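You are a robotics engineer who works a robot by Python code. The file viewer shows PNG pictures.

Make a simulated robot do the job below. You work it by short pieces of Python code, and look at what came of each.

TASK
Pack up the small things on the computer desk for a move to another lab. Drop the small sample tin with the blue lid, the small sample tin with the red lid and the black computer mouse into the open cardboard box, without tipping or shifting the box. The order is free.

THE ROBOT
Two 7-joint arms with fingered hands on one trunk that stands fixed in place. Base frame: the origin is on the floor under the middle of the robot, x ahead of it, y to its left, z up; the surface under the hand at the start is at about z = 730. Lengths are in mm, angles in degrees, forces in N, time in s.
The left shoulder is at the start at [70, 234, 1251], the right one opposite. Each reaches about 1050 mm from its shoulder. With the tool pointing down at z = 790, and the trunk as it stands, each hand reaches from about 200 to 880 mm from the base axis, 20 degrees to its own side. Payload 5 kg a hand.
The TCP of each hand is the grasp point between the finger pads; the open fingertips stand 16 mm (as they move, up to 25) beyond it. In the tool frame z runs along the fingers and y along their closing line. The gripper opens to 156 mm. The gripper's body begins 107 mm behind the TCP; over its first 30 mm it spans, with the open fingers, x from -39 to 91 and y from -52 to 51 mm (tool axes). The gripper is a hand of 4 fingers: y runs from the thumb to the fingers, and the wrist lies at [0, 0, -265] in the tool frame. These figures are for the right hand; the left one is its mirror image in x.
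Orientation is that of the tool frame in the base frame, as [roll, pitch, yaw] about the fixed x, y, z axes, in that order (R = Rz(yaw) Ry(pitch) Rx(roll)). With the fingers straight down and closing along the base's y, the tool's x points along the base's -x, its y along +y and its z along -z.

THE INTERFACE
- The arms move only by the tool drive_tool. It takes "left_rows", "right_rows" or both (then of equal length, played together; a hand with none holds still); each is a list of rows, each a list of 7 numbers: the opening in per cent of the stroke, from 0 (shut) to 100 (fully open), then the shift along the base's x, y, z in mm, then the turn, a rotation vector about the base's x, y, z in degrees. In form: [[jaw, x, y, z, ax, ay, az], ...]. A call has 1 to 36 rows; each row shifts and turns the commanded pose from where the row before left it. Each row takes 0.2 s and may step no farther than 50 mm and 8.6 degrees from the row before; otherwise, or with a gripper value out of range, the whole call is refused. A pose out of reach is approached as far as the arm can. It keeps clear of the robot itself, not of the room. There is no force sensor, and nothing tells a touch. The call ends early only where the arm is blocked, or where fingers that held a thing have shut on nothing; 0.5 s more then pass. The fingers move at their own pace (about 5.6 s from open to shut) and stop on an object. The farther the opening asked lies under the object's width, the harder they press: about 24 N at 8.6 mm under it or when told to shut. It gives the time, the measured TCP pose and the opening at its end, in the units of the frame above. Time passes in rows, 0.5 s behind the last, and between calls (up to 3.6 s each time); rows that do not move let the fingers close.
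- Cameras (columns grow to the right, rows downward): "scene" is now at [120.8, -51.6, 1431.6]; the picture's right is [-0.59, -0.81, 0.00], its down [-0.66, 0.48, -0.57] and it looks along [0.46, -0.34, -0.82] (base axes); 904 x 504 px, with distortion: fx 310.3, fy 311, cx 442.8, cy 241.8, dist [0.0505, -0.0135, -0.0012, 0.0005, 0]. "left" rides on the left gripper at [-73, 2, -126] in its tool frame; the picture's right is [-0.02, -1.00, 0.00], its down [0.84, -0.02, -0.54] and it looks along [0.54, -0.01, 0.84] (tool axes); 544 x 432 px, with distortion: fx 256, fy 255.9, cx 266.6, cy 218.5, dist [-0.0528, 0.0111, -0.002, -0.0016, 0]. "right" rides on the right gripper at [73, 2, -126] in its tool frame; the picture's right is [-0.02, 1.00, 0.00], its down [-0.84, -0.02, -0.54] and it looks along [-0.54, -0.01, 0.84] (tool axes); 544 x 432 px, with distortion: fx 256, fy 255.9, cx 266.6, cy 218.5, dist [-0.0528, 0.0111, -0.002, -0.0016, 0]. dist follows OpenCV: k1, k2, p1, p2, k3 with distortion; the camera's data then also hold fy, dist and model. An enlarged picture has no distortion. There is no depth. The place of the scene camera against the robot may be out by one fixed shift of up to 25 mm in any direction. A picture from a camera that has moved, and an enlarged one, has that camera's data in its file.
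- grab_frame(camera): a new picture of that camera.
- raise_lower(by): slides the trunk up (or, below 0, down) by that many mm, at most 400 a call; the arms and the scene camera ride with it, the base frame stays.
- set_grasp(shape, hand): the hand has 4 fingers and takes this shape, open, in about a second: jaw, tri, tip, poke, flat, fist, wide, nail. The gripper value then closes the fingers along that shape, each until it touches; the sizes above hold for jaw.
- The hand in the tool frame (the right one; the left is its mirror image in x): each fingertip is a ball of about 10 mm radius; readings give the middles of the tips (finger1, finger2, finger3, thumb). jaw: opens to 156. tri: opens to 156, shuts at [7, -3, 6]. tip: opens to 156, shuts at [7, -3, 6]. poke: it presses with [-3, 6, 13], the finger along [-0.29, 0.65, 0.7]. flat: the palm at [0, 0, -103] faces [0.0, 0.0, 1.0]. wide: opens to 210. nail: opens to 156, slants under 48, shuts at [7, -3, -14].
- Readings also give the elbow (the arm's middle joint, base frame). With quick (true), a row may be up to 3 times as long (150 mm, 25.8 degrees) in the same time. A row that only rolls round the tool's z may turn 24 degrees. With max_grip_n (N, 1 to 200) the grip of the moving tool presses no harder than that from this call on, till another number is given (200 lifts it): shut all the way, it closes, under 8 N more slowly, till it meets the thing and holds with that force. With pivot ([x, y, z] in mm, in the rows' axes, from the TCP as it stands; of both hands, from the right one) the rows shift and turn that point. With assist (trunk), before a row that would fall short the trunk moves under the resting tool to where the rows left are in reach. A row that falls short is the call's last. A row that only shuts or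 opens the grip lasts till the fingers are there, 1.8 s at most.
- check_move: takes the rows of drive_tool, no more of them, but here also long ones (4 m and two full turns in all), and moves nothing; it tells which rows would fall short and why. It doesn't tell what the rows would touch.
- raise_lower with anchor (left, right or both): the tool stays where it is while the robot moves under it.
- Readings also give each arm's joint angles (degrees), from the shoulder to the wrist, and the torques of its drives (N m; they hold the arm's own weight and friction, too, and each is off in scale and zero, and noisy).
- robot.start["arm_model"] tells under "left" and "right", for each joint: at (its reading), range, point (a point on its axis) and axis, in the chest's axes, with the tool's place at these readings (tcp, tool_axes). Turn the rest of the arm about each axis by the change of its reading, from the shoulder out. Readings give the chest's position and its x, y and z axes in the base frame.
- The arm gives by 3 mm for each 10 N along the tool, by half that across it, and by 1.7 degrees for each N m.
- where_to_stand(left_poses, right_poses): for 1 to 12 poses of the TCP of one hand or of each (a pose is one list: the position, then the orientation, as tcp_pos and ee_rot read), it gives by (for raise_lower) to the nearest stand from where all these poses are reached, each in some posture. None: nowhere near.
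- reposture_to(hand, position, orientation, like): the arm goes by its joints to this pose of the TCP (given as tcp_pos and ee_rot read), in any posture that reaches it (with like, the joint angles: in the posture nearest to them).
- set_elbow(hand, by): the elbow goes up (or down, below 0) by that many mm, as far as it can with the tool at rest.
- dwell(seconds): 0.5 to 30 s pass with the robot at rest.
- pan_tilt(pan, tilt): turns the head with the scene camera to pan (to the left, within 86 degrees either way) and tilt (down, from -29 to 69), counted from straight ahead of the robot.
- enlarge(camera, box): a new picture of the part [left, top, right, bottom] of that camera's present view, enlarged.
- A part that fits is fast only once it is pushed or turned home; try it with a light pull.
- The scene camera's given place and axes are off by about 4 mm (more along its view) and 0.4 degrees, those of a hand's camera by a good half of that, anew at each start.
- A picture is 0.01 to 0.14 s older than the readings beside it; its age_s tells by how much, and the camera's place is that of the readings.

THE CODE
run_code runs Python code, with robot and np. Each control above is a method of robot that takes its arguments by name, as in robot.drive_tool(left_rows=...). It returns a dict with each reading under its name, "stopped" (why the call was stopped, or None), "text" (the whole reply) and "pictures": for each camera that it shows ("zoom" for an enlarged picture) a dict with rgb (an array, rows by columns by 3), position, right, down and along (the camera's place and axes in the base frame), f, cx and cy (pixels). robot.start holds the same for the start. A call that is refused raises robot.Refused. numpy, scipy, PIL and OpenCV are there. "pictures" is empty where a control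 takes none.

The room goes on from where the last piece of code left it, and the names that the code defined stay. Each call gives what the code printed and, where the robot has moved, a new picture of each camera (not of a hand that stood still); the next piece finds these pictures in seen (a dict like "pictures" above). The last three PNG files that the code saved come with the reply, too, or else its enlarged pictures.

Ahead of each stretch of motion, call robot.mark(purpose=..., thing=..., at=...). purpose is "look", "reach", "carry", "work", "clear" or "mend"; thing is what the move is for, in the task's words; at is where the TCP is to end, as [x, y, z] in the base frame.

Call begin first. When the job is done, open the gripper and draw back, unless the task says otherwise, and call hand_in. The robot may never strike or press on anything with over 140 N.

Request:
begin()

```text
The code runs in /workdir/runs/start0.
t: 0.0
left_tcp_pos: [532.0, 50.8, 1227.2]
left_ee_rot: [180.0, 0.0, 179.9]
left_grip_width: 156.0
left_shape: jaw
left_fingertips: [[-22.2, 87.7, 6.5], [21.4, 87.6, 6.9], [21.8, -87.3, 5.3], [-21.6, -88.1, 6.1]]
left_joint angles: [106.6, 35.1, -79.6, 90.7, -75.4, 109.3, -30.6]
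left_joint torques: [17.48, 1.23, 10.91, -3.83, 1.2, -0.14, 0.01]
left_elbow: [363.2, 410.0, 1343.4]
right_tcp_pos: [551.2, -478.8, 1213.3]
right_ee_rot: [-179.9, 0.1, 179.9]
right_grip_width: 155.9
right_shape: jaw
right_fingertips: [[22.2, 86.7, 5.9], [-21.6, 87.1, 6.3], [-21.5, -86.9, 5.4], [22.0, -87.0, 5.5]]
right_joint angles: [-7.8, 124.1, 8.2, 84.8, -56.3, 91.8, 90.3]
right_joint torques: [14.67, 11.59, 14.3, -10.94, 1.44, -0.21, -0.05]
right_elbow: [128.3, -523.5, 1447.3]
trunk travel left (down, up): [-637.0, 303.0]
chest position: [-0.4, 0.6, 1250.5]
chest axes: [[1.0, -0.0004, -0.0002], [0.0004, 1.0, 0.0001], [0.0002, -0.0001, 1.0]]
head pan, tilt: [-36.0, 55.0]
at 0 s; pictures: scene, right, left
```

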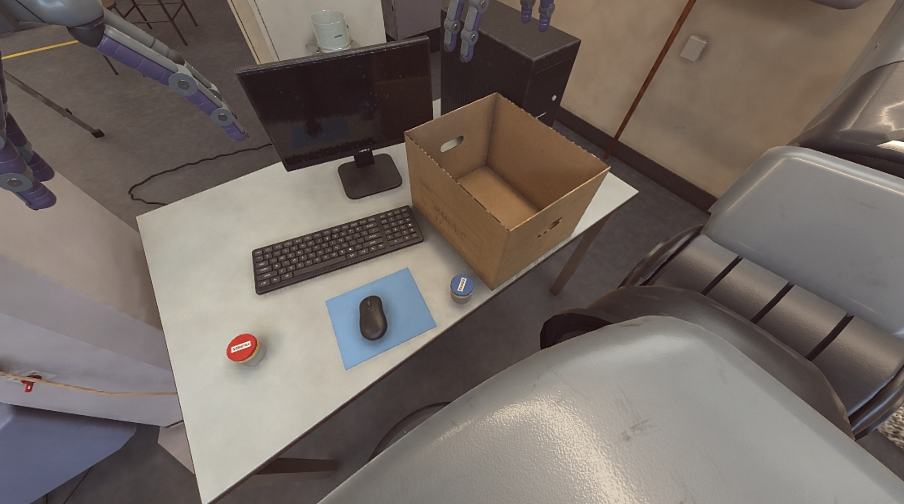

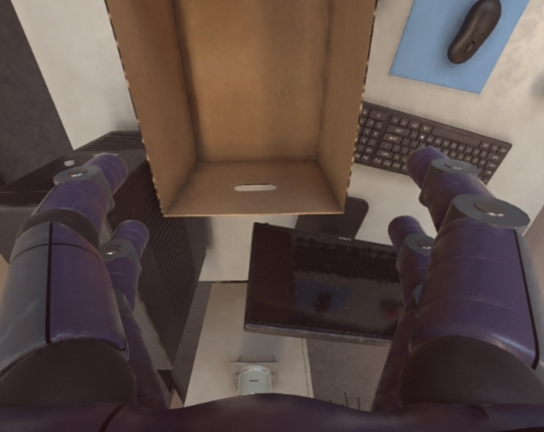

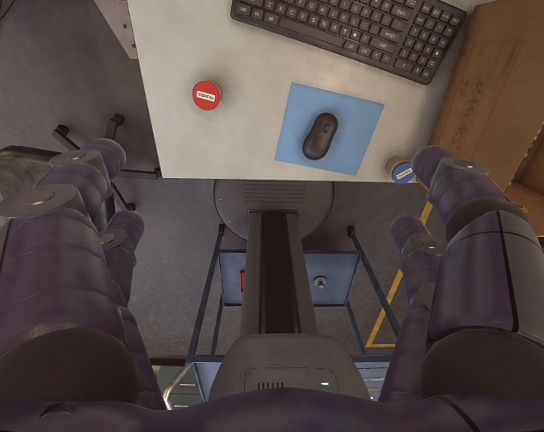

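```python
import cv2
from PIL import Image
S=robot.start
print(S.keys())
for k,p in S['pictures'].items():
    print(k,{a:(b if a!='rgb' else b.shape) for a,b in p.items()})
print(S['arm_model'])
z1=robot.enlarge(camera='scene',box=[200,240,520,400])
z2=robot.enlarge(camera='scene',box=[380,70,660,320])
z3=robot.enlarge(camera='left',box=[160,40,460,220])
for z in (z1,z2,z3):
    print({a:(b if a!='rgb' else b.shape) for a,b in z['pictures']['zoom'].items()})
```

```text
dict_keys(['stopped', 'text', 't', 'left_tcp_pos', 'left_ee_rot', 'left_grip_width', 'left_shape', 'left_fingertips', 'left_joint angles', 'left_joint torques', 'left_elbow', 'right_tcp_pos', 'right_ee_rot', 'right_grip_width', 'right_shape', 'right_fingertips', 'right_joint angles', 'right_joint torques', 'right_elbow', 'trunk travel left (down, up)', 'chest position', 'chest axes', 'head pan, tilt', 'pictures', 'arm_model'])
scene {'position': array([ 120.8,  -51.6, 1431.6]), 'right': array([-0.5885, -0.8085,  0.    ]), 'down': array([-0.6619,  0.4819, -0.5741]), 'along': array([ 0.4642, -0.3379, -0.8188]), 'f': 310.3, 'cx': 442.8, 'cy': 241.8, 'fy': 311.0, 'dist': array([ 0.0505, -0.0135, -0.0012,  0.0005,  0.    ]), 'model': 'radial', 'age_s': 0.027, 'rgb': (504, 904, 3)}
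right {'position': array([ 478.2, -478.7, 1338.7]), 'right': array([2.510e-02, 9.997e-01, 4.000e-04]), 'down': array([ 0.8371, -0.0213,  0.5467]), 'along': array([ 0.5465, -0.0133, -0.8373]), 'f': 256.0, 'cx': 266.6, 'cy': 218.5, 'fy': 255.9, 'dist': array([-0.0528,  0.0111, -0.002 , -0.0016,  0.    ]), 'model': 'radial', 'age_s': 0.036, 'rgb': (432, 544, 3)}
left {'position': array([ 605.4,   51. , 1352.9]), 'right': array([ 2.350e-02, -9.997e-01,  2.000e-04]), 'down': array([-0.8388, -0.0197,  0.5441]), 'along': array([-0.544, -0.013, -0.839]), 'f': 256.0, 'cx': 266.6, 'cy': 218.5, 'fy': 255.9, 'dist': array([-0.0528,  0.0111, -0.002 , -0.0016,  0.    ]), 'model': 'radial', 'age_s': 0.034, 'rgb': (432, 544, 3)}
{'left': {'at': [106.6, 35.08, -79.64, 90.72, -75.4, 109.31, -30.6], 'range': [[-66.0, 170.0], [-23.0, 147.0], [-147.0, 147.0], [2.0, 144.0], [-164.0, 164.0], [-115.0, 115.0], [-172.0, 172.0]], 'point': [[69.8, 157.2, 0.1], [69.8, 233.8, 0.1], [152.5, 294.4, 24.7], [361.5, 409.3, 93.2], [452.4, 318.1, 145.8], [532.1, 50.1, 240.9], [532.1, 50.1, 185.9]], 'axis': [[0.0, -1.0, 0.0001], [-0.2858, 0.0001, 0.9583], [-0.7842, -0.5748, -0.2338], [0.3802, -0.1472, -0.9131], [-0.4805, 0.8121, -0.331], [0.8606, 0.5093, 0.0002], [-0.0003, 0.0003, 1.0]], 'slides': [False, False, False, False, False, False, False], 'tcp': [532.2, 50.1, -23.7], 'tool_axes': [[-1.0, -0.0004, -0.0003], [-0.0004, 1.0, -0.0003], [0.0003, -0.0003, -1.0]]}, 'right': {'at': [-7.82, 124.15, 8.21, 84.8, -56.3, 91.81, 90.3], 'range': [[-66.0, 170.0], [-23.0, 147.0], [-147.0, 147.0], [2.0, 144.0], [-164.0, 164.0], [-115.0, 115.0], [-172.0, 172.0]], 'point': [[69.8, -156.8, 0.1], [69.8, -233.4, 0.1], [77.9, -320.6, 58.8], [129.3, -521.6, 195.0], [264.0, -548.2, 217.7], [550.9, -479.0, 227.1], [551.0, -479.1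, 172.1]], 'axis': [[0.0, -1.0, 0.0001], [-0.9907, 0.0, 0.136], [0.0763, -0.8275, 0.5562], [-0.0301, 0.5557, 0.8308], [0.9994, 0.0048, 0.033], [-0.0047, 1.0, -0.0012], [0.0014, -0.0012, -1.0]], 'slides': [False, False, False, False, False, False, False], 'tcp': [551.3, -479.3, -37.5], 'tool_axes': [[-1.0, 0.0005, -0.0014], [0.0005, 1.0, -0.0012], [0.0014, -0.0012, -1.0]]}}
{'position': array([ 120.8,  -51.6, 1431.6]), 'right': array([-0.5885, -0.8085,  0.    ]), 'down': array([-0.6619,  0.4819, -0.5741]), 'along': array([ 0.4642, -0.3379, -0.8188]), 'f': 893.1, 'cx': 682.5, 'cy': 31.4, 'age_s': 0.027, 'rgb': (506, 904, 3)}
{'position': array([ 120.8,  -51.6, 1431.6]), 'right': array([-0.5885, -0.8085,  0.    ]), 'down': array([-0.6619,  0.4819, -0.5741]), 'along': array([ 0.4642, -0.3379, -0.8188]), 'f': 638.2, 'cx': 297.9, 'cy': 346.5, 'age_s': 0.027, 'rgb': (506, 904, 3)}
{'position': array([ 605.4,   51. , 1352.9]), 'right': array([ 2.350e-02, -9.997e-01,  2.000e-04]), 'down': array([-0.8388, -0.0197,  0.5441]), 'along': array([-0.544, -0.013, -0.839]), 'f': 445.5, 'cx': 190.1, 'cy': 378.2, 'age_s': 0.034, 'rgb': (435, 544, 3)}
at 0 s; pictures: 002_zoom.png, 003_zoom.png, 004_zoom.png
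```

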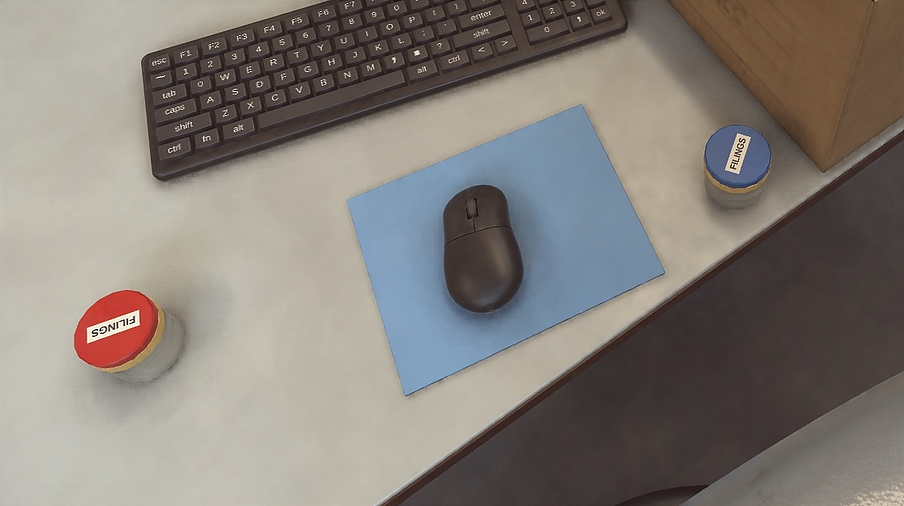

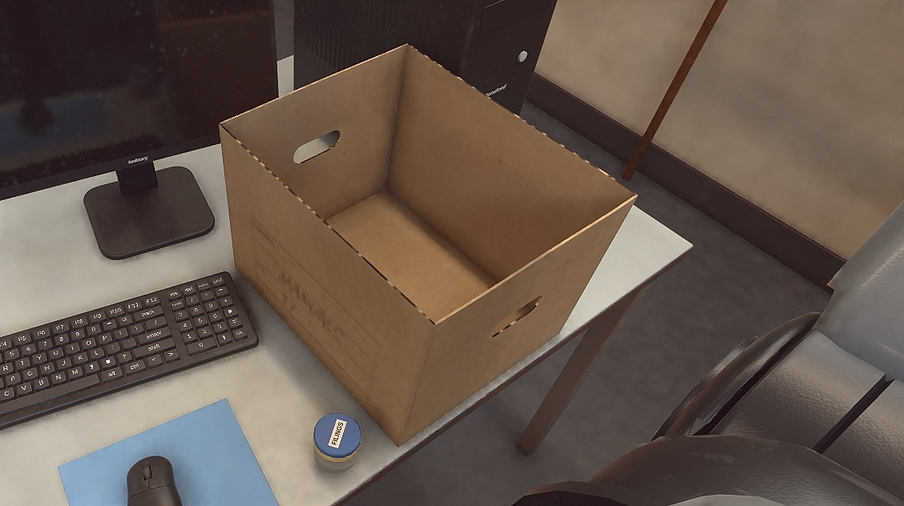

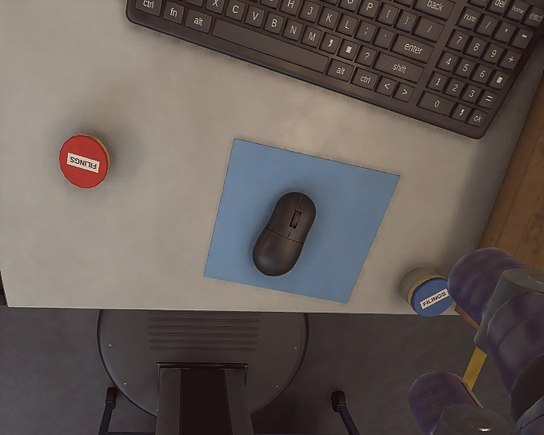

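```python
def ray(p,u,v):
    if 'dist' in p:
        K=np.array([[p['f'],0,p['cx']],[0,p['fy'],p['cy']],[0,0,1]])
        x,y=cv2.undistortPointsIter(np.array([[[u,v]]],float),K,np.array(p['dist']),None,None,(3,100,1e-9))[0,0]
    else:
        x=(u-p['cx'])/p['f'];y=(v-p['cy'])/p['f']
    d=p['right']*x+p['down']*y+p['along']
    return np.array(p['position']),d/np.linalg.norm(d)
def onz(p,u,v,z):
    o,d=ray(p,u,v);return o+d*(z-o[2])/d[2]
def tri(*rs):
    A=np.zeros((3,3));b=np.zeros(3)
    for o,d in rs:
        M=np.eye(3)-np.outer(d,d);A+=M;b+=M@o
    x=np.linalg.solve(A,b)
    return x.round(1),[round(float(np.linalg.norm(np.cross(x-o,d))),1) for o,d in rs]
def proj(p,X):
    X=np.array(X,float)-p['position'];c=np.array([X@p['right'],X@p['down'],X@p['along']])
    if 'dist' in p:
        K=np.array([[p['f'],0,p['cx']],[0,p['fy'],p['cy']],[0,0,1]])
        return cv2.projectPoints(c[None],np.zeros(3),np.zeros(3),K,np.array(p['dist']))[0].ravel()
    return np.array([p['cx']+p['f']*c[0]/c[2],p['cy']+p['f']*c[1]/c[2]])
np.set_printoptions(suppress=True,precision=2)
Z1,Z2,Z3=[z['pictures']['zoom'] for z in (z1,z2,z3)]
P0=S['pictures']
for n,a,b in [('pad TL',(348,199),(234,139)),('pad TR',(582,104),(400,176)),('pad BR',(664,273),(348,303)),('pad BL',(405,395),(204,276)),('red lid',(114,327),(83,162)),('blue lid',(738,154),(434,298)),('wheel',(472,208),(296,218))]:
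    print(n,tri(ray(Z1,*a),ray(Z3,*b)))
for n,a,b in [('box top far L',(220,123),(343,213)),('box top far R',(408,44),(163,216)),('in bottom far R',(386,189),(198,161))]:
    print(n,tri(ray(Z2,*a),ray(P0['right'],*b)))
print('padTR R', tri(ray(Z1,582,104),ray(P0['right'],390,74),ray(Z3,400,176)))
z4=robot.enlarge(camera='scene',box=[205,315,295,385])
z5=robot.enlarge(camera='scene',box=[420,255,520,320])
z6=robot.enlarge(camera='scene',box=[330,285,420,350])
Z4,Z5,Z6=[z['pictures']['zoom'] for z in (z4,z5,z6)]
```

```text
pad TL (array([554.2,  -7.4, 714.5]), [1.4, 1.4])
pad TR (array([ 515.7, -225.4,  716.2]), [2.1, 2.1])
pad BR (array([ 338.1, -193. ,  722.4]), [2.5, 2.5])
pad BL (array([375.6,  23.7, 720.7]), [1.3, 1.3])
red lid (array([530.1, 173.9, 765.3]), [3.3, 3.3])
blue lid (array([ 369.4, -291.1,  772. ]), [2.8, 2.8])
wheel (array([466.9, -90.5, 748.5]), [0.8, 0.8])
box top far L (array([ 705.4, -357.3,  968.4]), [6.3, 6.3])
box top far R (array([ 720.8, -674.4,  948.5]), [2.3, 2.3])
in bottom far R (array([ 709.7, -663. ,  702.7]), [1.0, 1.0])
padTR R (array([ 515.3, -220.3,  726.5]), [5.5, 4.6, 3.5])
at 0 s; pictures: 005_zoom.png, 006_zoom.png, 007_zoom.png
```

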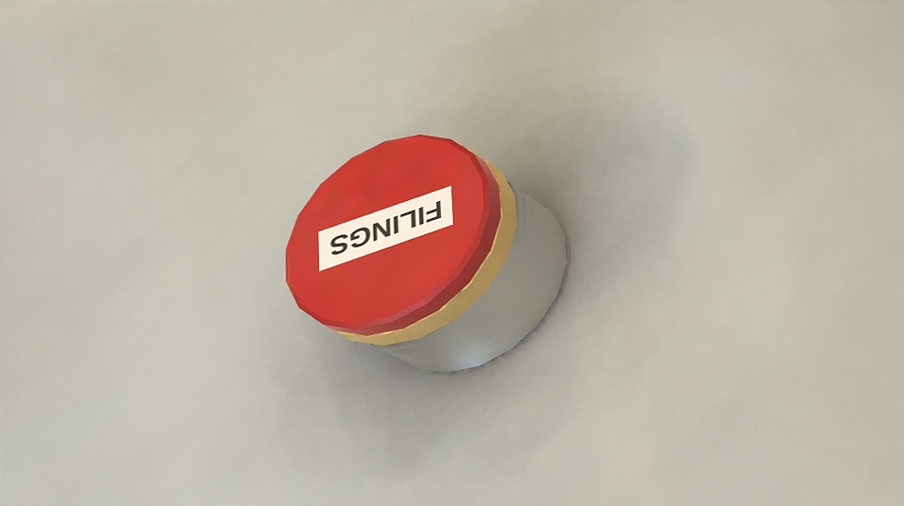

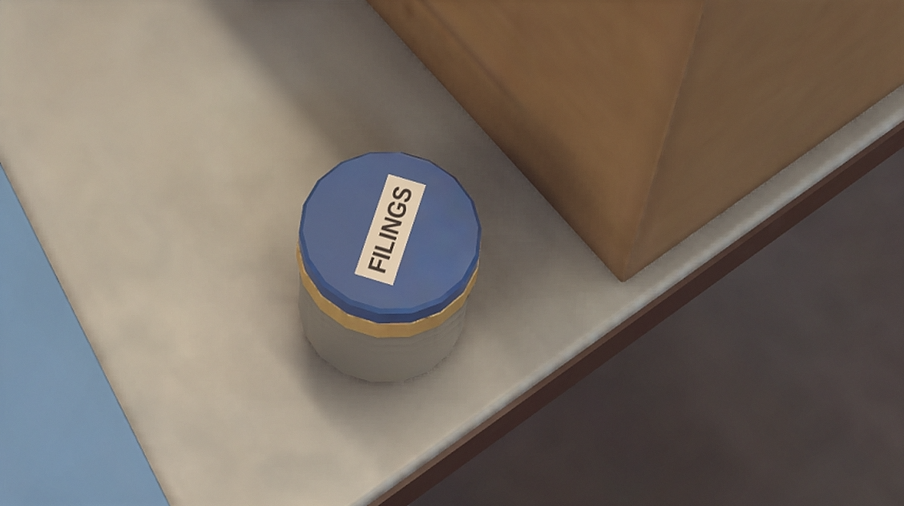

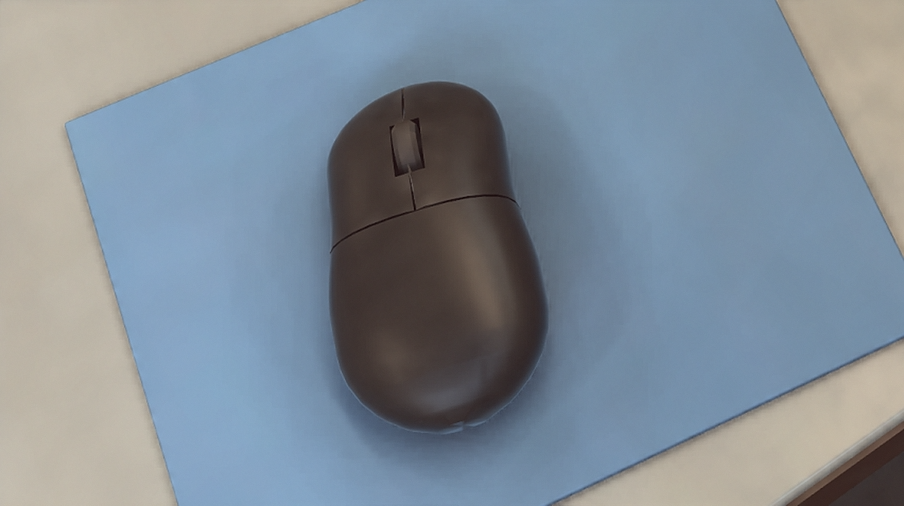

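```python
z7=robot.enlarge(camera='right',box=[340,0,540,180])
z8=robot.enlarge(camera='left',box=[265,0,500,190])
z9=robot.enlarge(camera='right',box=[90,0,400,240])
Z7,Z8,Z9=[z['pictures']['zoom'] for z in (z7,z8,z9)]
for n,z in (('a',Z7),('b',Z8),('c',Z9)):
    im=Image.fromarray(z['rgb']);print(im.size);im.resize((im.width*2,im.height*2),Image.LANCZOS).save(n+'.png')
```

```text
(544, 435)
(544, 435)
(544, 435)
at 0 s; pictures: a.png, b.png, c.png
```

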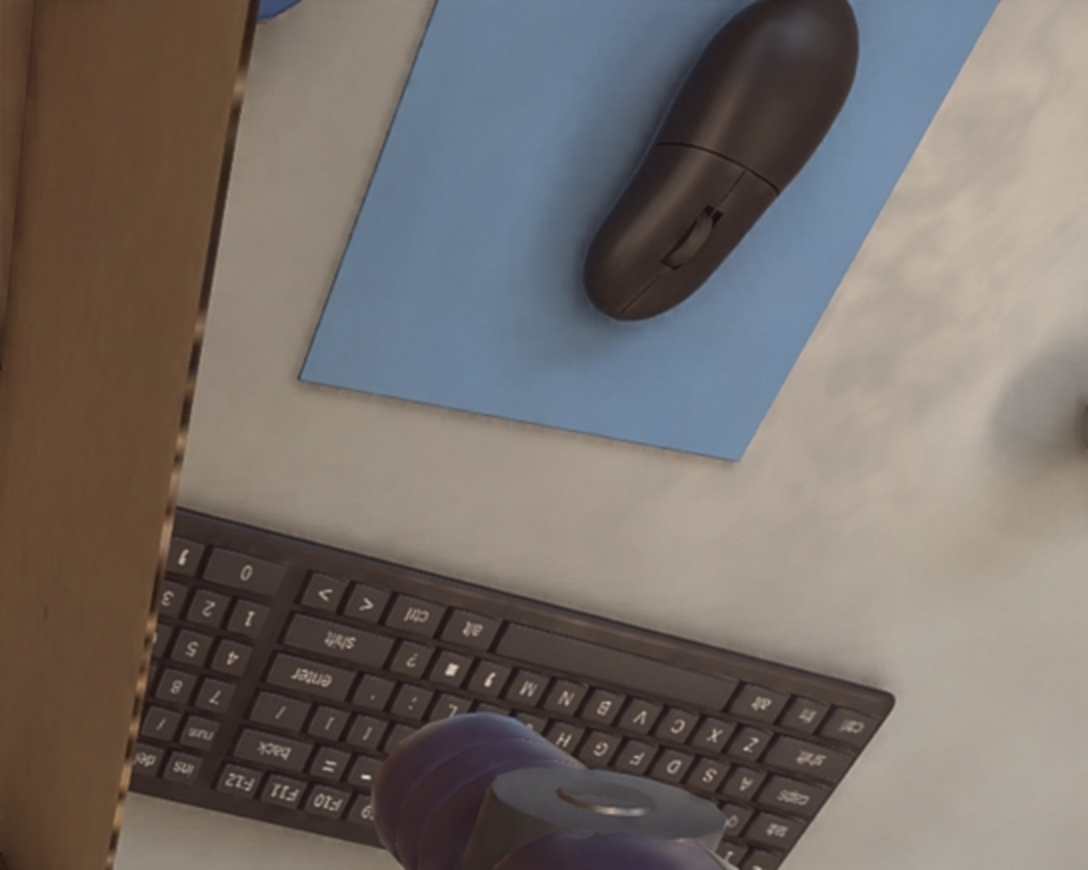

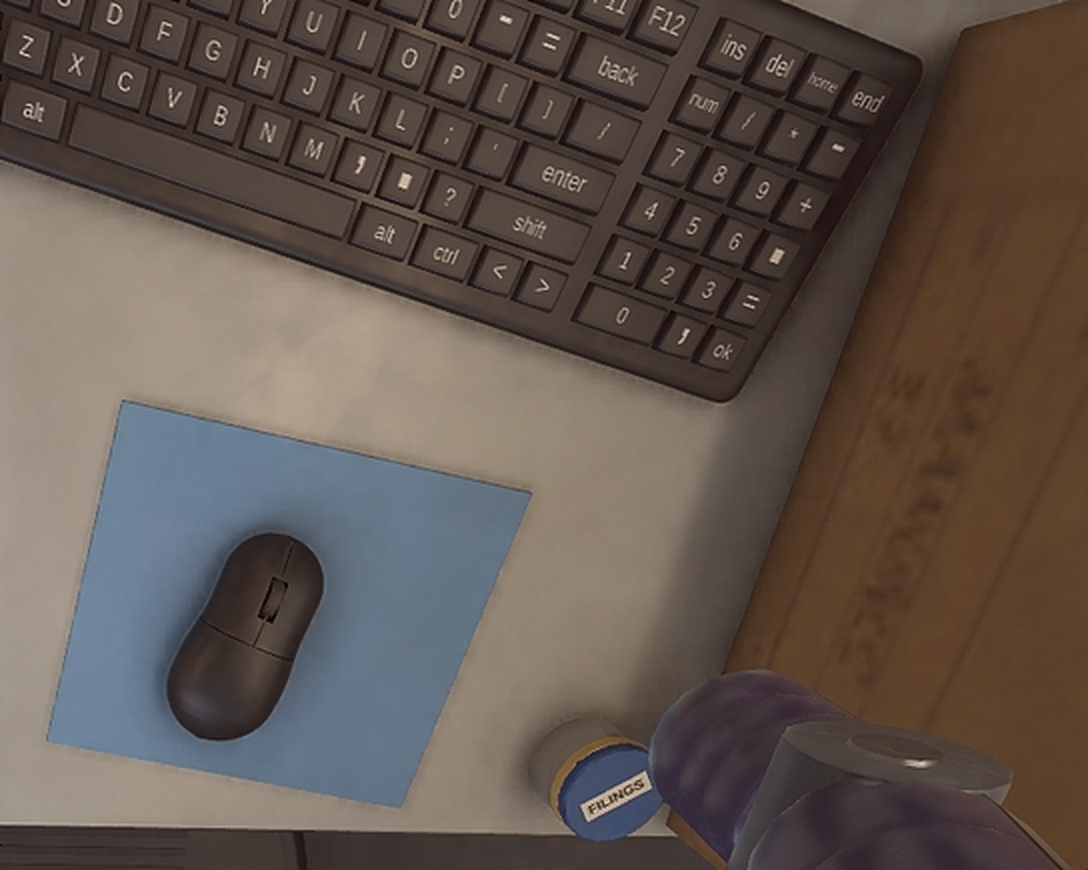

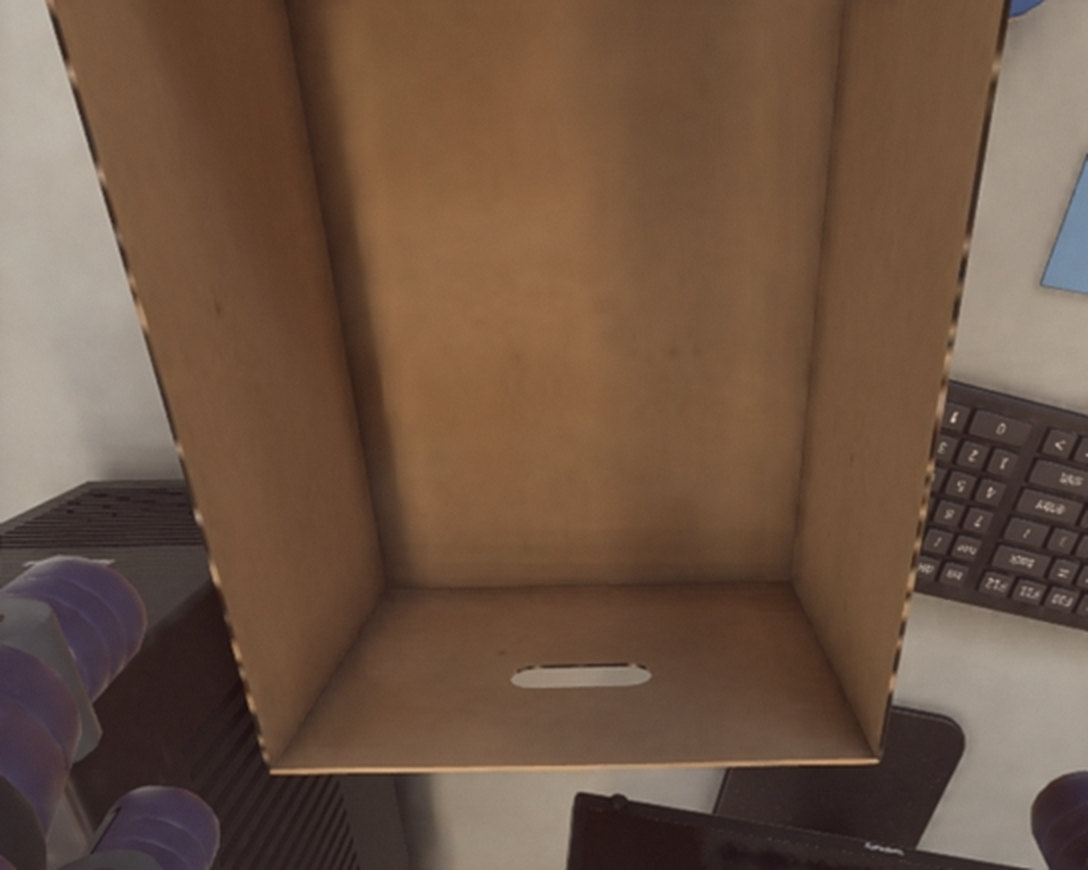

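```python
h=lambda u,v:((u+.5)/2-.5,(v+.5)/2-.5)
pts=[('padTR',(300,378),(531,492),(582,104)),('padTL',(739,460),(123,401),(348,199)),('seam',(746,169),(255,647),(474,231)),('0',(246,573),(622,315),(547,30)),('dot',(451,668),(404,181),(417,52)),('alt',(761,702),(33,111),(238,128))]
XS=[];
for n,a,b,c in pts:
    X,e=tri(ray(Z7,*h(*a)),ray(Z8,*h(*b)));o,d=ray(Z1,*c);r=(X-o)-d*((X-o)@d)
    print(n,X,e,r);XS.append((X,o,d))
from scipy.optimize import least_squares
extra=[(ray(Z2,220,123),ray(Z9,*h(880,762))),(ray(Z2,408,44),ray(Z9,*h(271,773))),(ray(Z2,386,189),ray(Z9,*h(387,588))),(ray(Z1,664,273),ray(Z8,*h(402,807))),(ray(Z1,405,395),ray(Z8,*h(48,740))),(ray(Z4,387,228),ray(Z3,83,162)),(ray(Z5,390,229),ray(Z8,*h(616,797)))]
def res(s):
    r=[]
    for X,o,d in XS: r+=list(np.cross(X-o-s,d))
    for (o,d),(o2,d2) in extra:
        n=np.cross(d,d2);r.append((o+s-o2)@n/np.linalg.norm(n))
    return r
sol=least_squares(res,[0,0,0]);sh=sol.x;print(sh,np.round(sol.fun,1))
def shf(p):
    q=dict(p);q['position']=p['position']+sh;return q
for (o,d),r2 in extra: print(tri((o+sh,d),r2))
```

```text
padTR [ 518.3 -220.4  730.8] [0.8, 0.8] [8.93 0.57 4.78]
padTL [556.2  -5.  731.9] [0.3, 0.3] [8.81 4.47 5.6 ]
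seam [447.4 -79.3 771.3] [0.3, 0.3] [8.42 1.37 3.97]
0 [ 598.1 -234.   748.6] [0.2, 0.2] [ 9.72 -0.27  6.66]
dot [ 645.9 -121.   748.9] [0.2, 0.2] [8.56 2.16 6.19]
alt [666.9  43.8 748.1] [0.4, 0.4] [8.59 3.96 7.21]
[ 0.36  2.58 19.05] [-1.2  0.6 -0.8 -0.9  0.3 -0.5  0.5  0.7  0.2 -0.3  0.8 -0.4 -0.7 -1.2
 -0.4  0.1 -0.8  0.  -0.5  0.2  1.8  1.6  0.6  0.2 -0.2]
(array([ 701.7, -357.3,  983.8]), [0.2, 0.2])
(array([ 703.1, -656.4,  980.2]), [0.1, 0.1])
(array([ 701.9, -654.6,  729.9]), [0.9, 0.9])
(array([ 341.6, -191.1,  729.4]), [0.8, 0.8])
(array([379.4,  25.6, 730.9]), [0.3, 0.3])
(array([531.7, 173.5, 782.9]), [0.1, 0.1])
(array([ 372.6, -288.9,  782. ]), [0.1, 0.1])
at 0 s; pictures: none, as the robot has not moved
```

```python
A1,A2,A4,A5,A6,A0=[shf(p) for p in (Z1,Z2,Z4,Z5,Z6,P0['scene'])]
for n,uv in [('FL',(220,123)),('FR',(408,44)),('NR',(637,195)),('NL',(436,324))]: print('top',n,onz(A2,*uv,982))
for n,uv in [('FL',(236,268)),('NR',(560,333)),('NL',(398,446))]: print('bot',n,onz(A2,*uv,729))
print('bot NL',onz(A5,623,282,729))
print('edge',onz(A5,370,503,729),onz(A5,900,120,729),onz(A1,380,504,729))
def circ(P):
    P=np.array(P)[:,:2];A=np.c_[2*P,np.ones(len(P))];s=np.linalg.lstsq(A,(P**2).sum(1),rcond=None)[0];return s[:2],2*np.sqrt(s[2]+s[:2]@s[:2])
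print('red',circ([onz(A4,*uv,782.5) for uv in [(420,135),(286,262),(490,200),(356,329),(320,182),(450,280)]]))
print('blue',circ([onz(A5,*uv,782) for uv in [(390,152),(301,229),(481,229),(388,311)]]))
print('blue base',circ([onz(A5,*uv,729) for uv in [(303,330),(330,365),(385,382),(440,363),(463,330)]]))
print('red base',circ([onz(A4,*uv,729) for uv in [(566,250),(550,305),(500,355),(445,372),(410,366),(555,218)]]))
out=[(275,533),(305,542),(323,570),(318,610),(297,658),(281,695),(257,728),(220,741),(185,729),(167,695),(175,655),(202,615),(220,575),(243,543)]
for zz in (742,750):
    M=np.array([onz(Z8,*h(*uv),zz) for uv in out]);print(M[:,:2].tolist().__len__(),M[:,:2].T)
print(onz(A6,463,426,742),onz(A6,403,89,755),onz(A6,415,210,771))
out=[(440,82),(490,100),(507,150),(518,205),(540,265),(548,320),(530,380),(490,418),(440,432),(380,415),(340,365),(330,300),(331,250),(328,170),(350,122),(400,90)]
print(np.array([onz(A6,*uv,748) for uv in out]).T[:2])
print('monitor TR',tri(ray(A0,429,36),ray(P0['right'],245,330)))
print('monitor BR',onz(P0['right'],254,223,830))
print('monitor TL',onz(A0,235,70,1130))
print('pc',onz(A0,580,40,1130),onz(A0,535,60,1130))
```

```text
top FL [ 703.68 -358.53  982.  ]
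top FR [ 701.03 -654.07  982.  ]
top NR [ 333.09 -654.57  982.  ]
top NL [ 332.55 -359.97  982.  ]
bot FL [ 702.49 -356.47  729.  ]
bot NR [ 332.75 -657.48  729.  ]
bot NL [ 334.65 -358.54  729.  ]
bot NL [ 332.61 -357.62  729.  ]
edge [ 321.93 -244.83  729.  ] [ 322.88 -474.11  729.  ] [322.55  73.73 729.  ]
red (array([531.65, 173.65]), np.float64(55.86227305950745))
blue (array([ 372.19, -289.07]), np.float64(54.79945847110269))
blue base (array([ 372.95, -289.29]), np.float64(54.974005600372436))
red base (array([532.61, 174.73]), np.float64(54.718779266202525))
14 [[ 497.96  493.93  480.24  459.65  433.68  412.81  393.4   385.2   391.85
   411.31  433.74  455.56  476.44  492.68]
 [ -87.85 -104.21 -116.09 -117.03 -109.92 -104.31  -93.56  -73.35  -52.41
   -40.14  -42.33  -54.71  -61.85  -71.87]]
14 [[ 499.37  495.39  481.88  461.56  435.93  415.33  396.18  388.09  394.64
   413.85  435.99  457.52  478.12  494.16]
 [ -86.04 -102.18 -113.9  -114.83 -107.81 -102.27  -91.66  -71.72  -51.06
   -38.95  -41.11  -53.33  -60.37  -70.26]]
[392.33 -59.71 742.  ] [490.64 -95.81 755.  ] [445.61 -79.05 771.  ]
[[ 489.64  475.    457.22  439.55  419.05  402.9   390.36  387.47  392.41
   406.99  427.01  446.41  460.21  483.85  494.13  494.61]
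 [-106.83 -116.5  -112.45 -106.22 -102.03  -95.39  -82.03  -67.08  -53.41
   -41.75  -39.25  -46.01  -53.48  -64.68  -77.6   -95.36]]
monitor TR (array([ 827.1, -520.3, 1109.2]), [1.7, 1.7])
monitor BR [ 822.37 -517.34  830.  ]
monitor TL [ 874.81  -92.88 1130.  ]
pc [ 562.92 -744.57 1130.  ] [ 560.71 -604.53 1130.  ]
at 0 s; pictures: none, as the robot has not moved
```

```python
from scipy.spatial.transform import Rotation as Rot, Slerp
R0=Rot.from_euler('xyz',[180,0,180],degrees=True)
def Ry(a,tilt=(0,0,0)): return Rot.from_rotvec(tilt,degrees=True)*Rot.from_euler('z',a,degrees=True)*R0
def pose(p,R): return list(map(float,p))+list(map(float,R.as_euler('xyz',degrees=True)))
print(robot.where_to_stand(right_poses=[pose([532,174,755],Ry(120)),pose([442,-78,750],Ry(160)),pose([372,-289,755],Ry(270)),pose([520,-507,760],Ry(180)),pose([520,-507,1060],Ry(180))])['text'])
print(robot.where_to_stand(left_poses=[pose([532,174,755],Ry(0)),pose([470,-470,770],Ry(0))])['text'])
r=robot.check_move(right_rows=[[70,-50,300,-130,0,0,60],[70,30,353,-230,0,0,60],[70,0,0,-98,0,0,0],[30,0,0,80,0,0,0],[30,-30,-400,220,0,0,30],[30,30,-300,0,0,0,30],[30,0,0,-290,0,0,0]],left_rows=[[100,-60,330,30,0,0,0]]+[[100,0,0,0,0,0,0]]*6)
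print(r['text'])
z=robot.enlarge(camera='scene',box=[0,60,300,504])
z=robot.enlarge(camera='left',box=[0,0,250,220])
z=robot.enlarge(camera='scene',box=[380,0,620,130])
```

```text
by: -100.0
by: None
right hand would fall short: row 2, 3, 4, 5 (row 2: joint 1, 2 at its end (1 is at the shoulder); short by 235.0 mm and 34.0 degrees; another posture of the arm reaches the last pose; with assist the robot looks for a place from which the rows are in reach)
left fingertips at the last pose, as now bent (base frame): [[494.0, 468.0, 1251.0], [450.0, 468.0, 1251.0], [450.0, 292.0, 1251.0], [494.0, 292.0, 1251.0]]
right fingertips at the last pose, as now bent (base frame): [[553.0, -614.0, 759.0], [509.0, -613.0, 759.0], [510.0, -439.0, 760.0], [554.0, -440.0, 760.0]]
at 0 s; pictures: scene, 014_zoom.png, 015_zoom.png, 016_zoom.png
```

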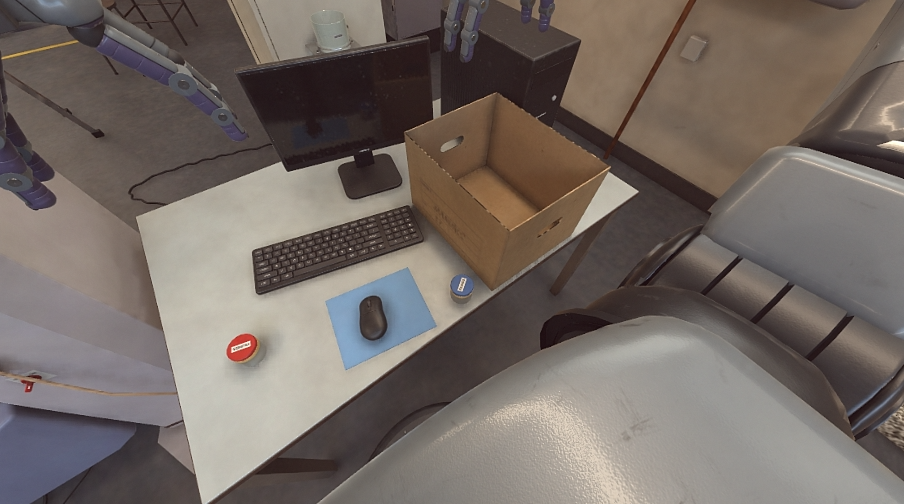

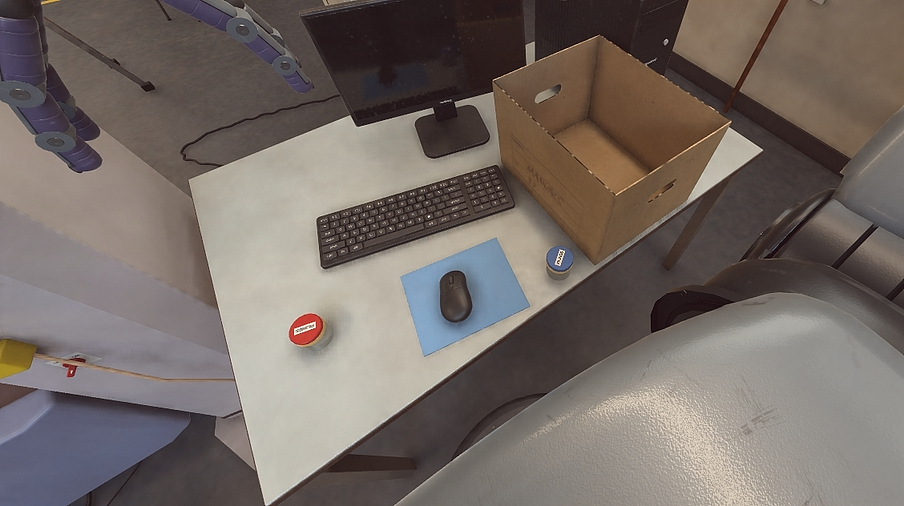

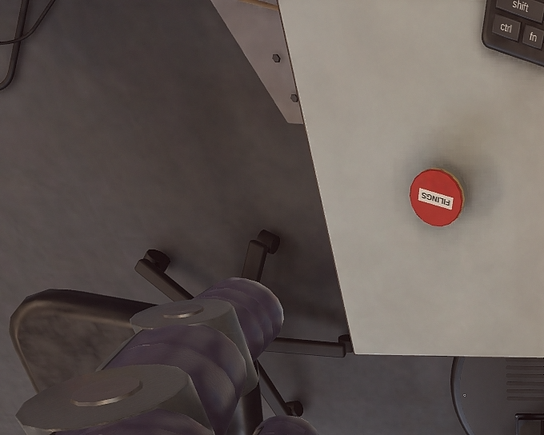

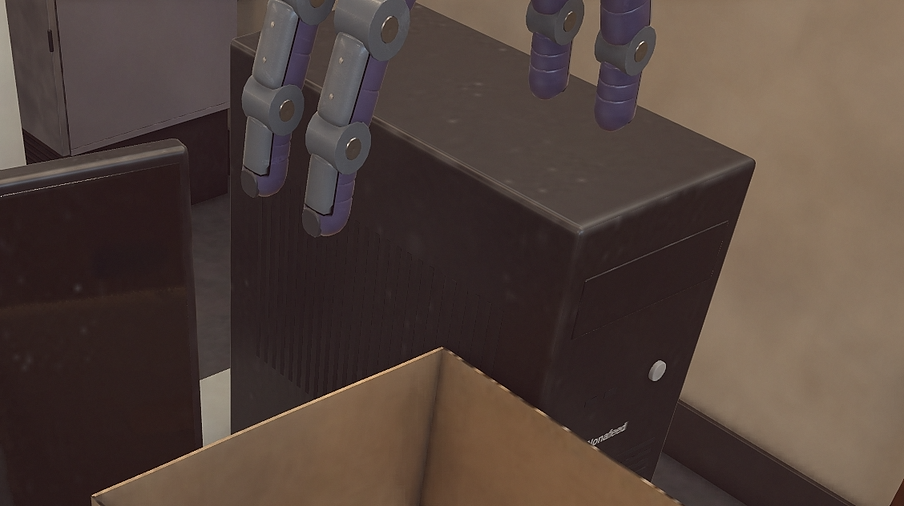

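```python
AM=S['arm_model']
def fk(q,side='right',cz=1250.5):
    m=AM[side];R=np.eye(3);t=np.zeros(3);pts=[]
    for i in range(7):
        p=np.array(m['point'][i]);a=np.array(m['axis'][i]);a=a/np.linalg.norm(a)
        pts.append(R@p+t)
        Ri=Rot.from_rotvec(a*np.radians(q[i]-m['at'][i])).as_matrix()
        t=R@(p-Ri@p)+t;R=R@Ri
    c=np.array([-0.4,0.6,cz])
    return R@np.array(m['tcp'])+t+c,Rot.from_matrix(R@np.array(m['tool_axes']).T),np.array(pts)+c
def ik(p,R,q0,side='right',cz=1250.5,ez=None,w=0.02):
    rg=np.array(AM[side]['range']);q0=np.clip(q0,rg[:,0]+1,rg[:,1]-1)
    def f(q):
        P,RR,pts=fk(q,side,cz)
        r=list(P-p)+list((RR*R.inv()).as_rotvec()*300)+list(w*(q-q0))
        if ez is not None:r.append(0.1*(pts[3][2]-ez))
        return r
    s=least_squares(f,q0,bounds=(rg[:,0],rg[:,1]));return s.x,np.linalg.norm(s.fun[:6]),fk(s.x,side,cz)[2]
print(fk(S['right_joint angles'])[0])
rng=np.random.default_rng(0);rg=np.array(AM['right']['range'])
for cz in (1250,1150):
  for n,p,R in [('red',[532,174,755],Ry(120)),('mouse',[442,-78,750],Ry(160)),('blue',[372,-289,755],Ry(270)),('boxlow',[520,-507,760],Ry(180)),('boxhigh',[520,-507,1050],Ry(180))]:
    sols=[]
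    for k in range(12):
        q,e,pts=ik(np.array(p),R,rng.uniform(rg[:,0],rg[:,1]),cz=cz,ez=cz-60,w=0.002)
        if e<2 and not any(np.abs(q-s).max()<15 for s in sols):
            sols.append(q);print(cz,n,q.round(0),pts[3].round(0))
```

```text
[ 550.9  -478.77 1212.89]
1250 red [  82.   -1. -113.   65.  -88.   66.   37.] [ 415. -196. 1190.]
1250 red [  82.    1. -113.   86.   83.  -67. -122.] [ 416. -208. 1190.]
1250 mouse [  80.   45. -117.  126.   63.  -68. -162.] [ 333. -460. 1190.]
1250 mouse [  80.   43. -110.  108. -107.   67.   -1.] [ 340. -451. 1190.]
1250 blue [ -66.  103.   29.  123. -107.   56. -132.] [ 167. -572. 1262.]
1250 blue [  9.  84. -52. 139.  51. -69.  60.] [  99. -579. 1190.]
1250 boxlow [ 29.  81. -55. 105.  75. -68. 114.] [ 125. -576. 1190.]
1250 boxlow [-66. 105.  30.  86. -80.  54. -86.] [ 176. -569. 1267.]
1250 boxlow [ 37.  80. -60.  86. -97.  67. -85.] [ 135. -574. 1190.]
1250 boxlow [-66. 102.  33. 106.  85. -56. 117.] [ 161. -574. 1261.]
1250 boxhigh [  16.   78.    1.   95. -100.  108.  -85.] [ 121. -577. 1190.]
1250 boxhigh [ 156.   92. -147.  115.   92.  -99.  114.] [  97. -585. 1244.]
1250 boxhigh [   7.   79.    7.  114.   85. -107.  114.] [ 110. -578. 1190.]
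1250 boxhigh [  76.  -23.   66.   95.  -78. -109.   23.] [ 398. -123. 1183.]
1150 red [ 81.   5. -96.  73. -97.  81.  39.] [ 417. -228. 1090.]
1150 mouse [  77.   49.  -95.  115. -104.   81.   -2.] [ 318. -476. 1090.]
1150 mouse [-66. 144.  46. 115. -83.  55.  -1.] [ 352. -420. 1251.]
1150 blue [ 127.   93. -147.  131. -105.   76. -139.] [  86. -585. 1128.]
1150 boxlow [-66.  94.  49.  93. -89.  73. -84.] [ 121. -582. 1150.]
1150 boxlow [   6.   81.  -14.   93. -100.   82.  -85.] [ 107. -579. 1090.]
1150 boxlow [ -5.  81.  -7. 112.  77. -82. 113.] [  97. -580. 1090.]
1150 boxhigh [ -66.   93.   87.  110.   99. -109.  115.] [ 117. -582. 1169.]
1150 boxhigh [-66.  95.  86.  91. -88. 109. -84.] [ 127. -580. 1173.]
1150 boxhigh [  85.  -20.   63.   91.  -85. -115.   22.] [ 409. -137. 1137.]
1150 boxhigh [ 57.  82. -32.  91. -95. 115. -85.] [ 141. -578. 1137.]
at 0 s; pictures: none, as the robot has not moved
```

```python
for n,p,R in [('red',[532,174,755],Ry(120)),('red90',[532,174,755],Ry(90)),('red60',[532,174,755],Ry(60)),('mouse',[442,-78,750],Ry(160)),('mouse-20',[442,-78,750],Ry(-20)),('blue',[372,-289,755],Ry(270)),('blue tilt',[372,-289,755],Ry(270,(-12,0,0))),('boxlow',[520,-507,760],Ry(180)),('boxlow',[600,-507,760],Ry(180)),('boxlow',[430,-507,760],Ry(180)),('boxhigh',[520,-507,1050],Ry(180))]:
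    print(n,robot.where_to_stand(right_poses=[pose(p,R)])['text'])
q0=np.array(S['right_joint angles'])
for tgt,ya,ez in [([520,20,1040],90,1200),([520,-50,1050],80,1180),([532,140,950],110,1190)]:
    q1,e,pts=ik(np.array(tgt),Ry(ya),np.array([70,30,-70,80,-90,100,50.]),ez=ez,w=0.002)
    print(q1,e,pts[3])
    for s in np.linspace(0,1,9):
        P,R,pts=fk(q0+(q1-q0)*s);print('  ',P.round(0),R.as_matrix()[:,2],pts[3].round(0))
```

```text
red by: -100.0
red90 by: -100.0
red60 by: -100.0
mouse by: 0.0
mouse-20 by: 0.0
blue by: 0.0
blue tilt by: 0.0
boxlow by: 0.0
boxlow by: -100.0
boxlow by: 0.0
boxhigh by: 0.0
[ 79.16  27.93 -70.86  97.3  -98.   104.94  66.71] 2.9376487880550058e-05 [ 390.59 -370.13 1200.  ]
   [ 551. -479. 1213.] [ 0. -0. -1.] [ 129. -521. 1445.]
   [ 517. -521. 1162.] [-0.    0.11 -0.99] [  95. -559. 1383.]
   [ 504. -514. 1097.] [-0.02  0.24 -0.97] [  87. -580. 1312.]
   [ 511. -462. 1040.] [-0.06  0.34 -0.94] [ 107. -584. 1242.]
   [ 530. -376. 1003.] [-0.12  0.39 -0.91] [ 151. -570. 1185.]
   [ 548. -272.  992.] [-0.17  0.38 -0.91] [ 212. -539. 1149.]
   [ 553. -163. 1001.] [-0.19  0.3  -0.93] [ 280. -494. 1141.]
   [ 543.  -62. 1021.] [-0.14  0.17 -0.98] [ 343. -437. 1159.]
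   [ 520.   20. 1040.] [-0.  0. -1.] [ 391. -370. 1200.]
[ 73.51  36.66 -62.85 103.04 -99.58 109.31  71.59] 3.904785393627604e-05 [ 360.62 -419.32 1180.  ]
   [ 551. -479. 1213.] [ 0. -0. -1.] [ 129. -521. 1445.]
   [ 515. -516. 1167.] [-0.01  0.09 -1.  ] [  96. -556. 1390.]
   [ 497. -512. 1110.] [-0.04  0.19 -0.98] [  86. -577. 1325.]
   [ 497. -471. 1058.] [-0.08  0.27 -0.96] [  99. -584. 1260.]
   [ 509. -401. 1021.] [-0.13  0.32 -0.94] [ 134. -577. 1205.]
   [ 525. -314. 1006.] [-0.16  0.31 -0.94] [ 185. -555. 1165.]
   [ 534. -221. 1011.] [-0.17  0.25 -0.95] [ 246. -520. 1147.]
   [ 533. -130. 1028.] [-0.12  0.14 -0.98] [ 307. -474. 1153.]
   [ 520.  -50. 1050.] [-0.  0. -1.] [ 361. -419. 1180.]
[  79.32   10.84  -81.99   81.18 -101.3    94.2    49.19] 1.8292964383884118e-05 [ 415.42 -267.1  1190.  ]
   [ 551. -479. 1213.] [ 0. -0. -1.] [ 129. -521. 1445.]
   [ 523. -537. 1145.] [ 0.02  0.14 -0.99] [  96. -564. 1370.]
   [ 517. -529. 1057.] [ 0.    0.29 -0.96] [  94. -583. 1285.]
   [ 535. -461.  977.] [-0.05  0.41 -0.91] [ 124. -578. 1204.]
   [ 563. -347.  926.] [-0.13  0.48 -0.87] [ 180. -550. 1142.]
   [ 584. -209.  910.] [-0.21  0.46 -0.86] [ 251. -500. 1109.]
   [585. -71. 918.] [-0.24  0.36 -0.9 ] [ 323. -433. 1109.]
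   [563.  50. 936.] [-0.18  0.19 -0.96] [ 382. -353. 1139.]
   [532. 140. 950.] [-0.  0. -1.] [ 415. -267. 1190.]
at 0 s; pictures: scene
```

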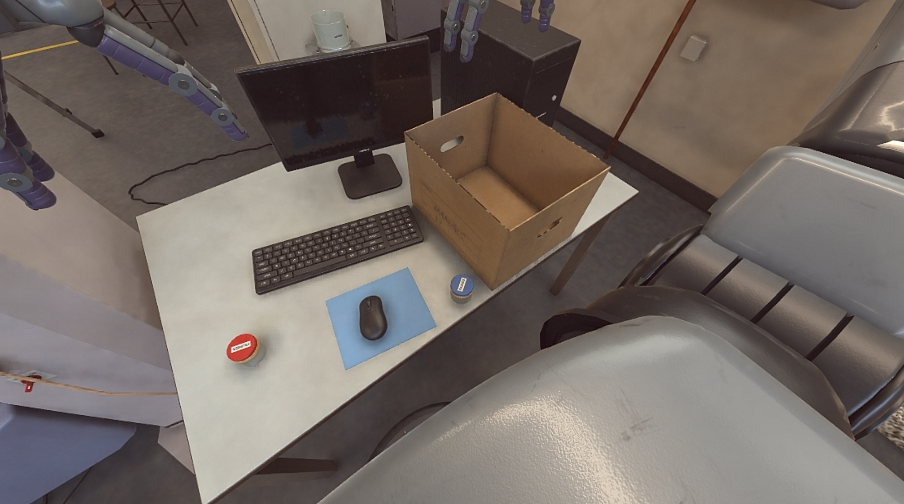

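```python
def longrows(p0,R0_,wps,j=60):
    rows=[];p=np.array(p0,float);R=R0_
    for P,RR in wps:
        P=np.array(P,float);rows.append([j]+list(map(float,P-p))+list(map(float,(RR*R.inv()).as_rotvec(degrees=True))));p=P;R=RR
    return rows
pr=S['right_tcp_pos']
def chk(wps,left=(-100,350,30)):
    rr=longrows(pr,R0,wps)
    r=robot.check_move(right_rows=rr,left_rows=[[100,*left,0,0,0]]+[[100,0,0,0,0,0,0]]*(len(rr)-1))
    print(r['text'].split('\n')[0]);return r
r=chk([([480,-200,1050],Ry(60)),([442,-78,850],Ry(160)),([442,-78,750],Ry(160))]);print(r.keys())
r=chk([([480,-200,1050],Ry(-10)),([442,-78,850],Ry(-20)),([442,-78,750],Ry(-20))])
r=chk([([520,-200,1030],Ry(60)),([530,-100,880],Ry(90)),([532,174,850],Ry(120)),([532,174,755],Ry(120))])
r=chk([([600,-200,1030],Ry(60)),([600,-100,880],Ry(90)),([532,174,850],Ry(120)),([532,174,755],Ry(120))])
r=chk([([450,-250,1060],Ry(135)),([372,-240,950],Ry(270,(-12,0,0))),([372,-289,755],Ry(270,(-12,0,0)))])
r=chk([([450,-250,1060],Ry(0)),([372,-240,950],Ry(0,(-12,0,0))),([372,-289,755],Ry(0,(-12,0,0)))])
r=chk([([450,-250,1060],Ry(-30)),([372,-240,950],Ry(-60,(-12,0,0))),([372,-289,755],Ry(-60,(-12,0,0)))])
```

```text
left hand would fall short: row 1, 2, 3 (row 1: joint 1, 6 at its end (1 is at the shoulder); short by 17.0 mm and 0.0 degrees; another posture of the arm reaches the last pose; with assist the robot looks for a place from which the rows are in reach)
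dict_keys(['stopped', 'text', 'left hand would fall short', 'right hand would fall short', 'left fingertips at the last pose, as now bent (base frame)', 'right fingertips at the last pose, as now bent (base frame)', 'pictures'])
left hand would fall short: row 1, 2, 3 (row 1: joint 1, 6 at its end (1 is at the shoulder); short by 17.0 mm and 0.0 degrees; another posture of the arm reaches the last pose; with assist the robot looks for a place from which the rows are in reach)
left hand would fall short: row 1, 2, 3, 4 (row 1: joint 1, 6 at its end (1 is at the shoulder); short by 17.0 mm and 0.0 degrees; another posture of the arm reaches the last pose; with assist the robot looks for a place from which the rows are in reach)
left hand would fall short: row 1, 2, 3, 4 (row 1: joint 1, 6 at its end (1 is at the shoulder); short by 17.0 mm and 0.0 degrees; another posture of the arm reaches the last pose; with assist the robot looks for a place from which the rows are in reach)
left hand would fall short: row 1, 2, 3 (row 1: joint 1, 6 at its end (1 is at the shoulder); short by 17.0 mm and 0.0 degrees; another posture of the arm reaches the last pose; with assist the robot looks for a place from which the rows are in reach)
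left hand would fall short: row 1, 2, 3 (row 1: joint 1, 6 at its end (1 is at the shoulder); short by 17.0 mm and 0.0 degrees; another posture of the arm reaches the last pose; with assist the robot looks for a place from which the rows are in reach)
left hand would fall short: row 1, 2, 3 (row 1: joint 1, 6 at its end (1 is at the shoulder); short by 17.0 mm and 0.0 degrees; another posture of the arm reaches the last pose; with assist the robot looks for a place from which the rows are in reach)
at 0 s; pictures: scene
```

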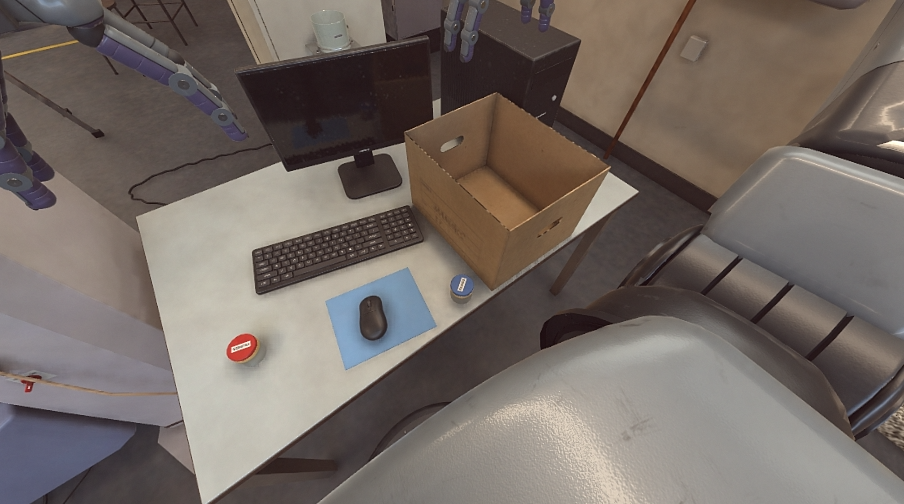

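```python
def chk(wps,left=(-50,350,-20)):
    rr=longrows(pr,R0,wps)
    r=robot.check_move(right_rows=rr,left_rows=[[100,*left,0,0,0]]+[[100,0,0,0,0,0,0]]*(len(rr)-1))
    print('L:',r.get('left hand would fall short'),'| R:',r.get('right hand would fall short'));return r
r=chk([([480,-200,1050],Ry(60)),([442,-78,850],Ry(160)),([442,-78,750],Ry(160))])
r=chk([([480,-200,1050],Ry(-10)),([442,-78,850],Ry(-20)),([442,-78,750],Ry(-20))])
r=chk([([520,-200,1030],Ry(60)),([530,-100,880],Ry(90)),([532,174,850],Ry(120)),([532,174,755],Ry(120))])
r=chk([([600,-200,1030],Ry(60)),([600,-100,880],Ry(90)),([532,174,850],Ry(120)),([532,174,755],Ry(120))])
r=chk([([450,-250,1060],Ry(135)),([372,-240,950],Ry(270,(-12,0,0))),([372,-289,755],Ry(270,(-12,0,0)))])
r=chk([([450,-250,1060],Ry(0)),([372,-240,950],Ry(0,(-12,0,0))),([372,-289,755],Ry(0,(-12,0,0)))])
r=chk([([450,-250,1060],Ry(-30)),([372,-240,950],Ry(-60,(-12,0,0))),([372,-289,755],Ry(-60,(-12,0,0)))])
```

```text
L: None | R: row 3 (row 3: joint 1, 2 at its end (1 is at the shoulder); short by 79.0 mm and 0.0 degrees; another posture of the arm reaches the last pose; with assist the robot looks for a place from which the rows are in reach)
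L: None | R: row 2, 3 (row 2: joint 2, 7 at its end (1 is at the shoulder); short by 25.0 mm and 2.0 degrees; another posture of the arm reaches the last pose; with assist the robot looks for a place from which the rows are in reach)
L: None | R: row 3, 4 (row 3: joint 1, 2 at its end (1 is at the shoulder); short by 253.0 mm and 28.0 degrees; another posture of the arm reaches the last pose; with assist the robot looks for a place from which the rows are in reach)
L: None | R: row 2, 3, 4 (row 2: joint 1, 2 at its end (1 is at the shoulder); short by 20.0 mm and 3.0 degrees; another posture of the arm reaches the last pose; with assist the robot looks for a place from which the rows are in reach)
L: None | R: None
L: None | R: None
L: None | R: row 2, 3 (row 2: joint 2, 7 at its end (1 is at the shoulder); short by 64.0 mm and 15.0 degrees; another posture of the arm reaches the last pose; with assist the robot looks for a place from which the rows are in reach)
at 0 s; pictures: scene
```

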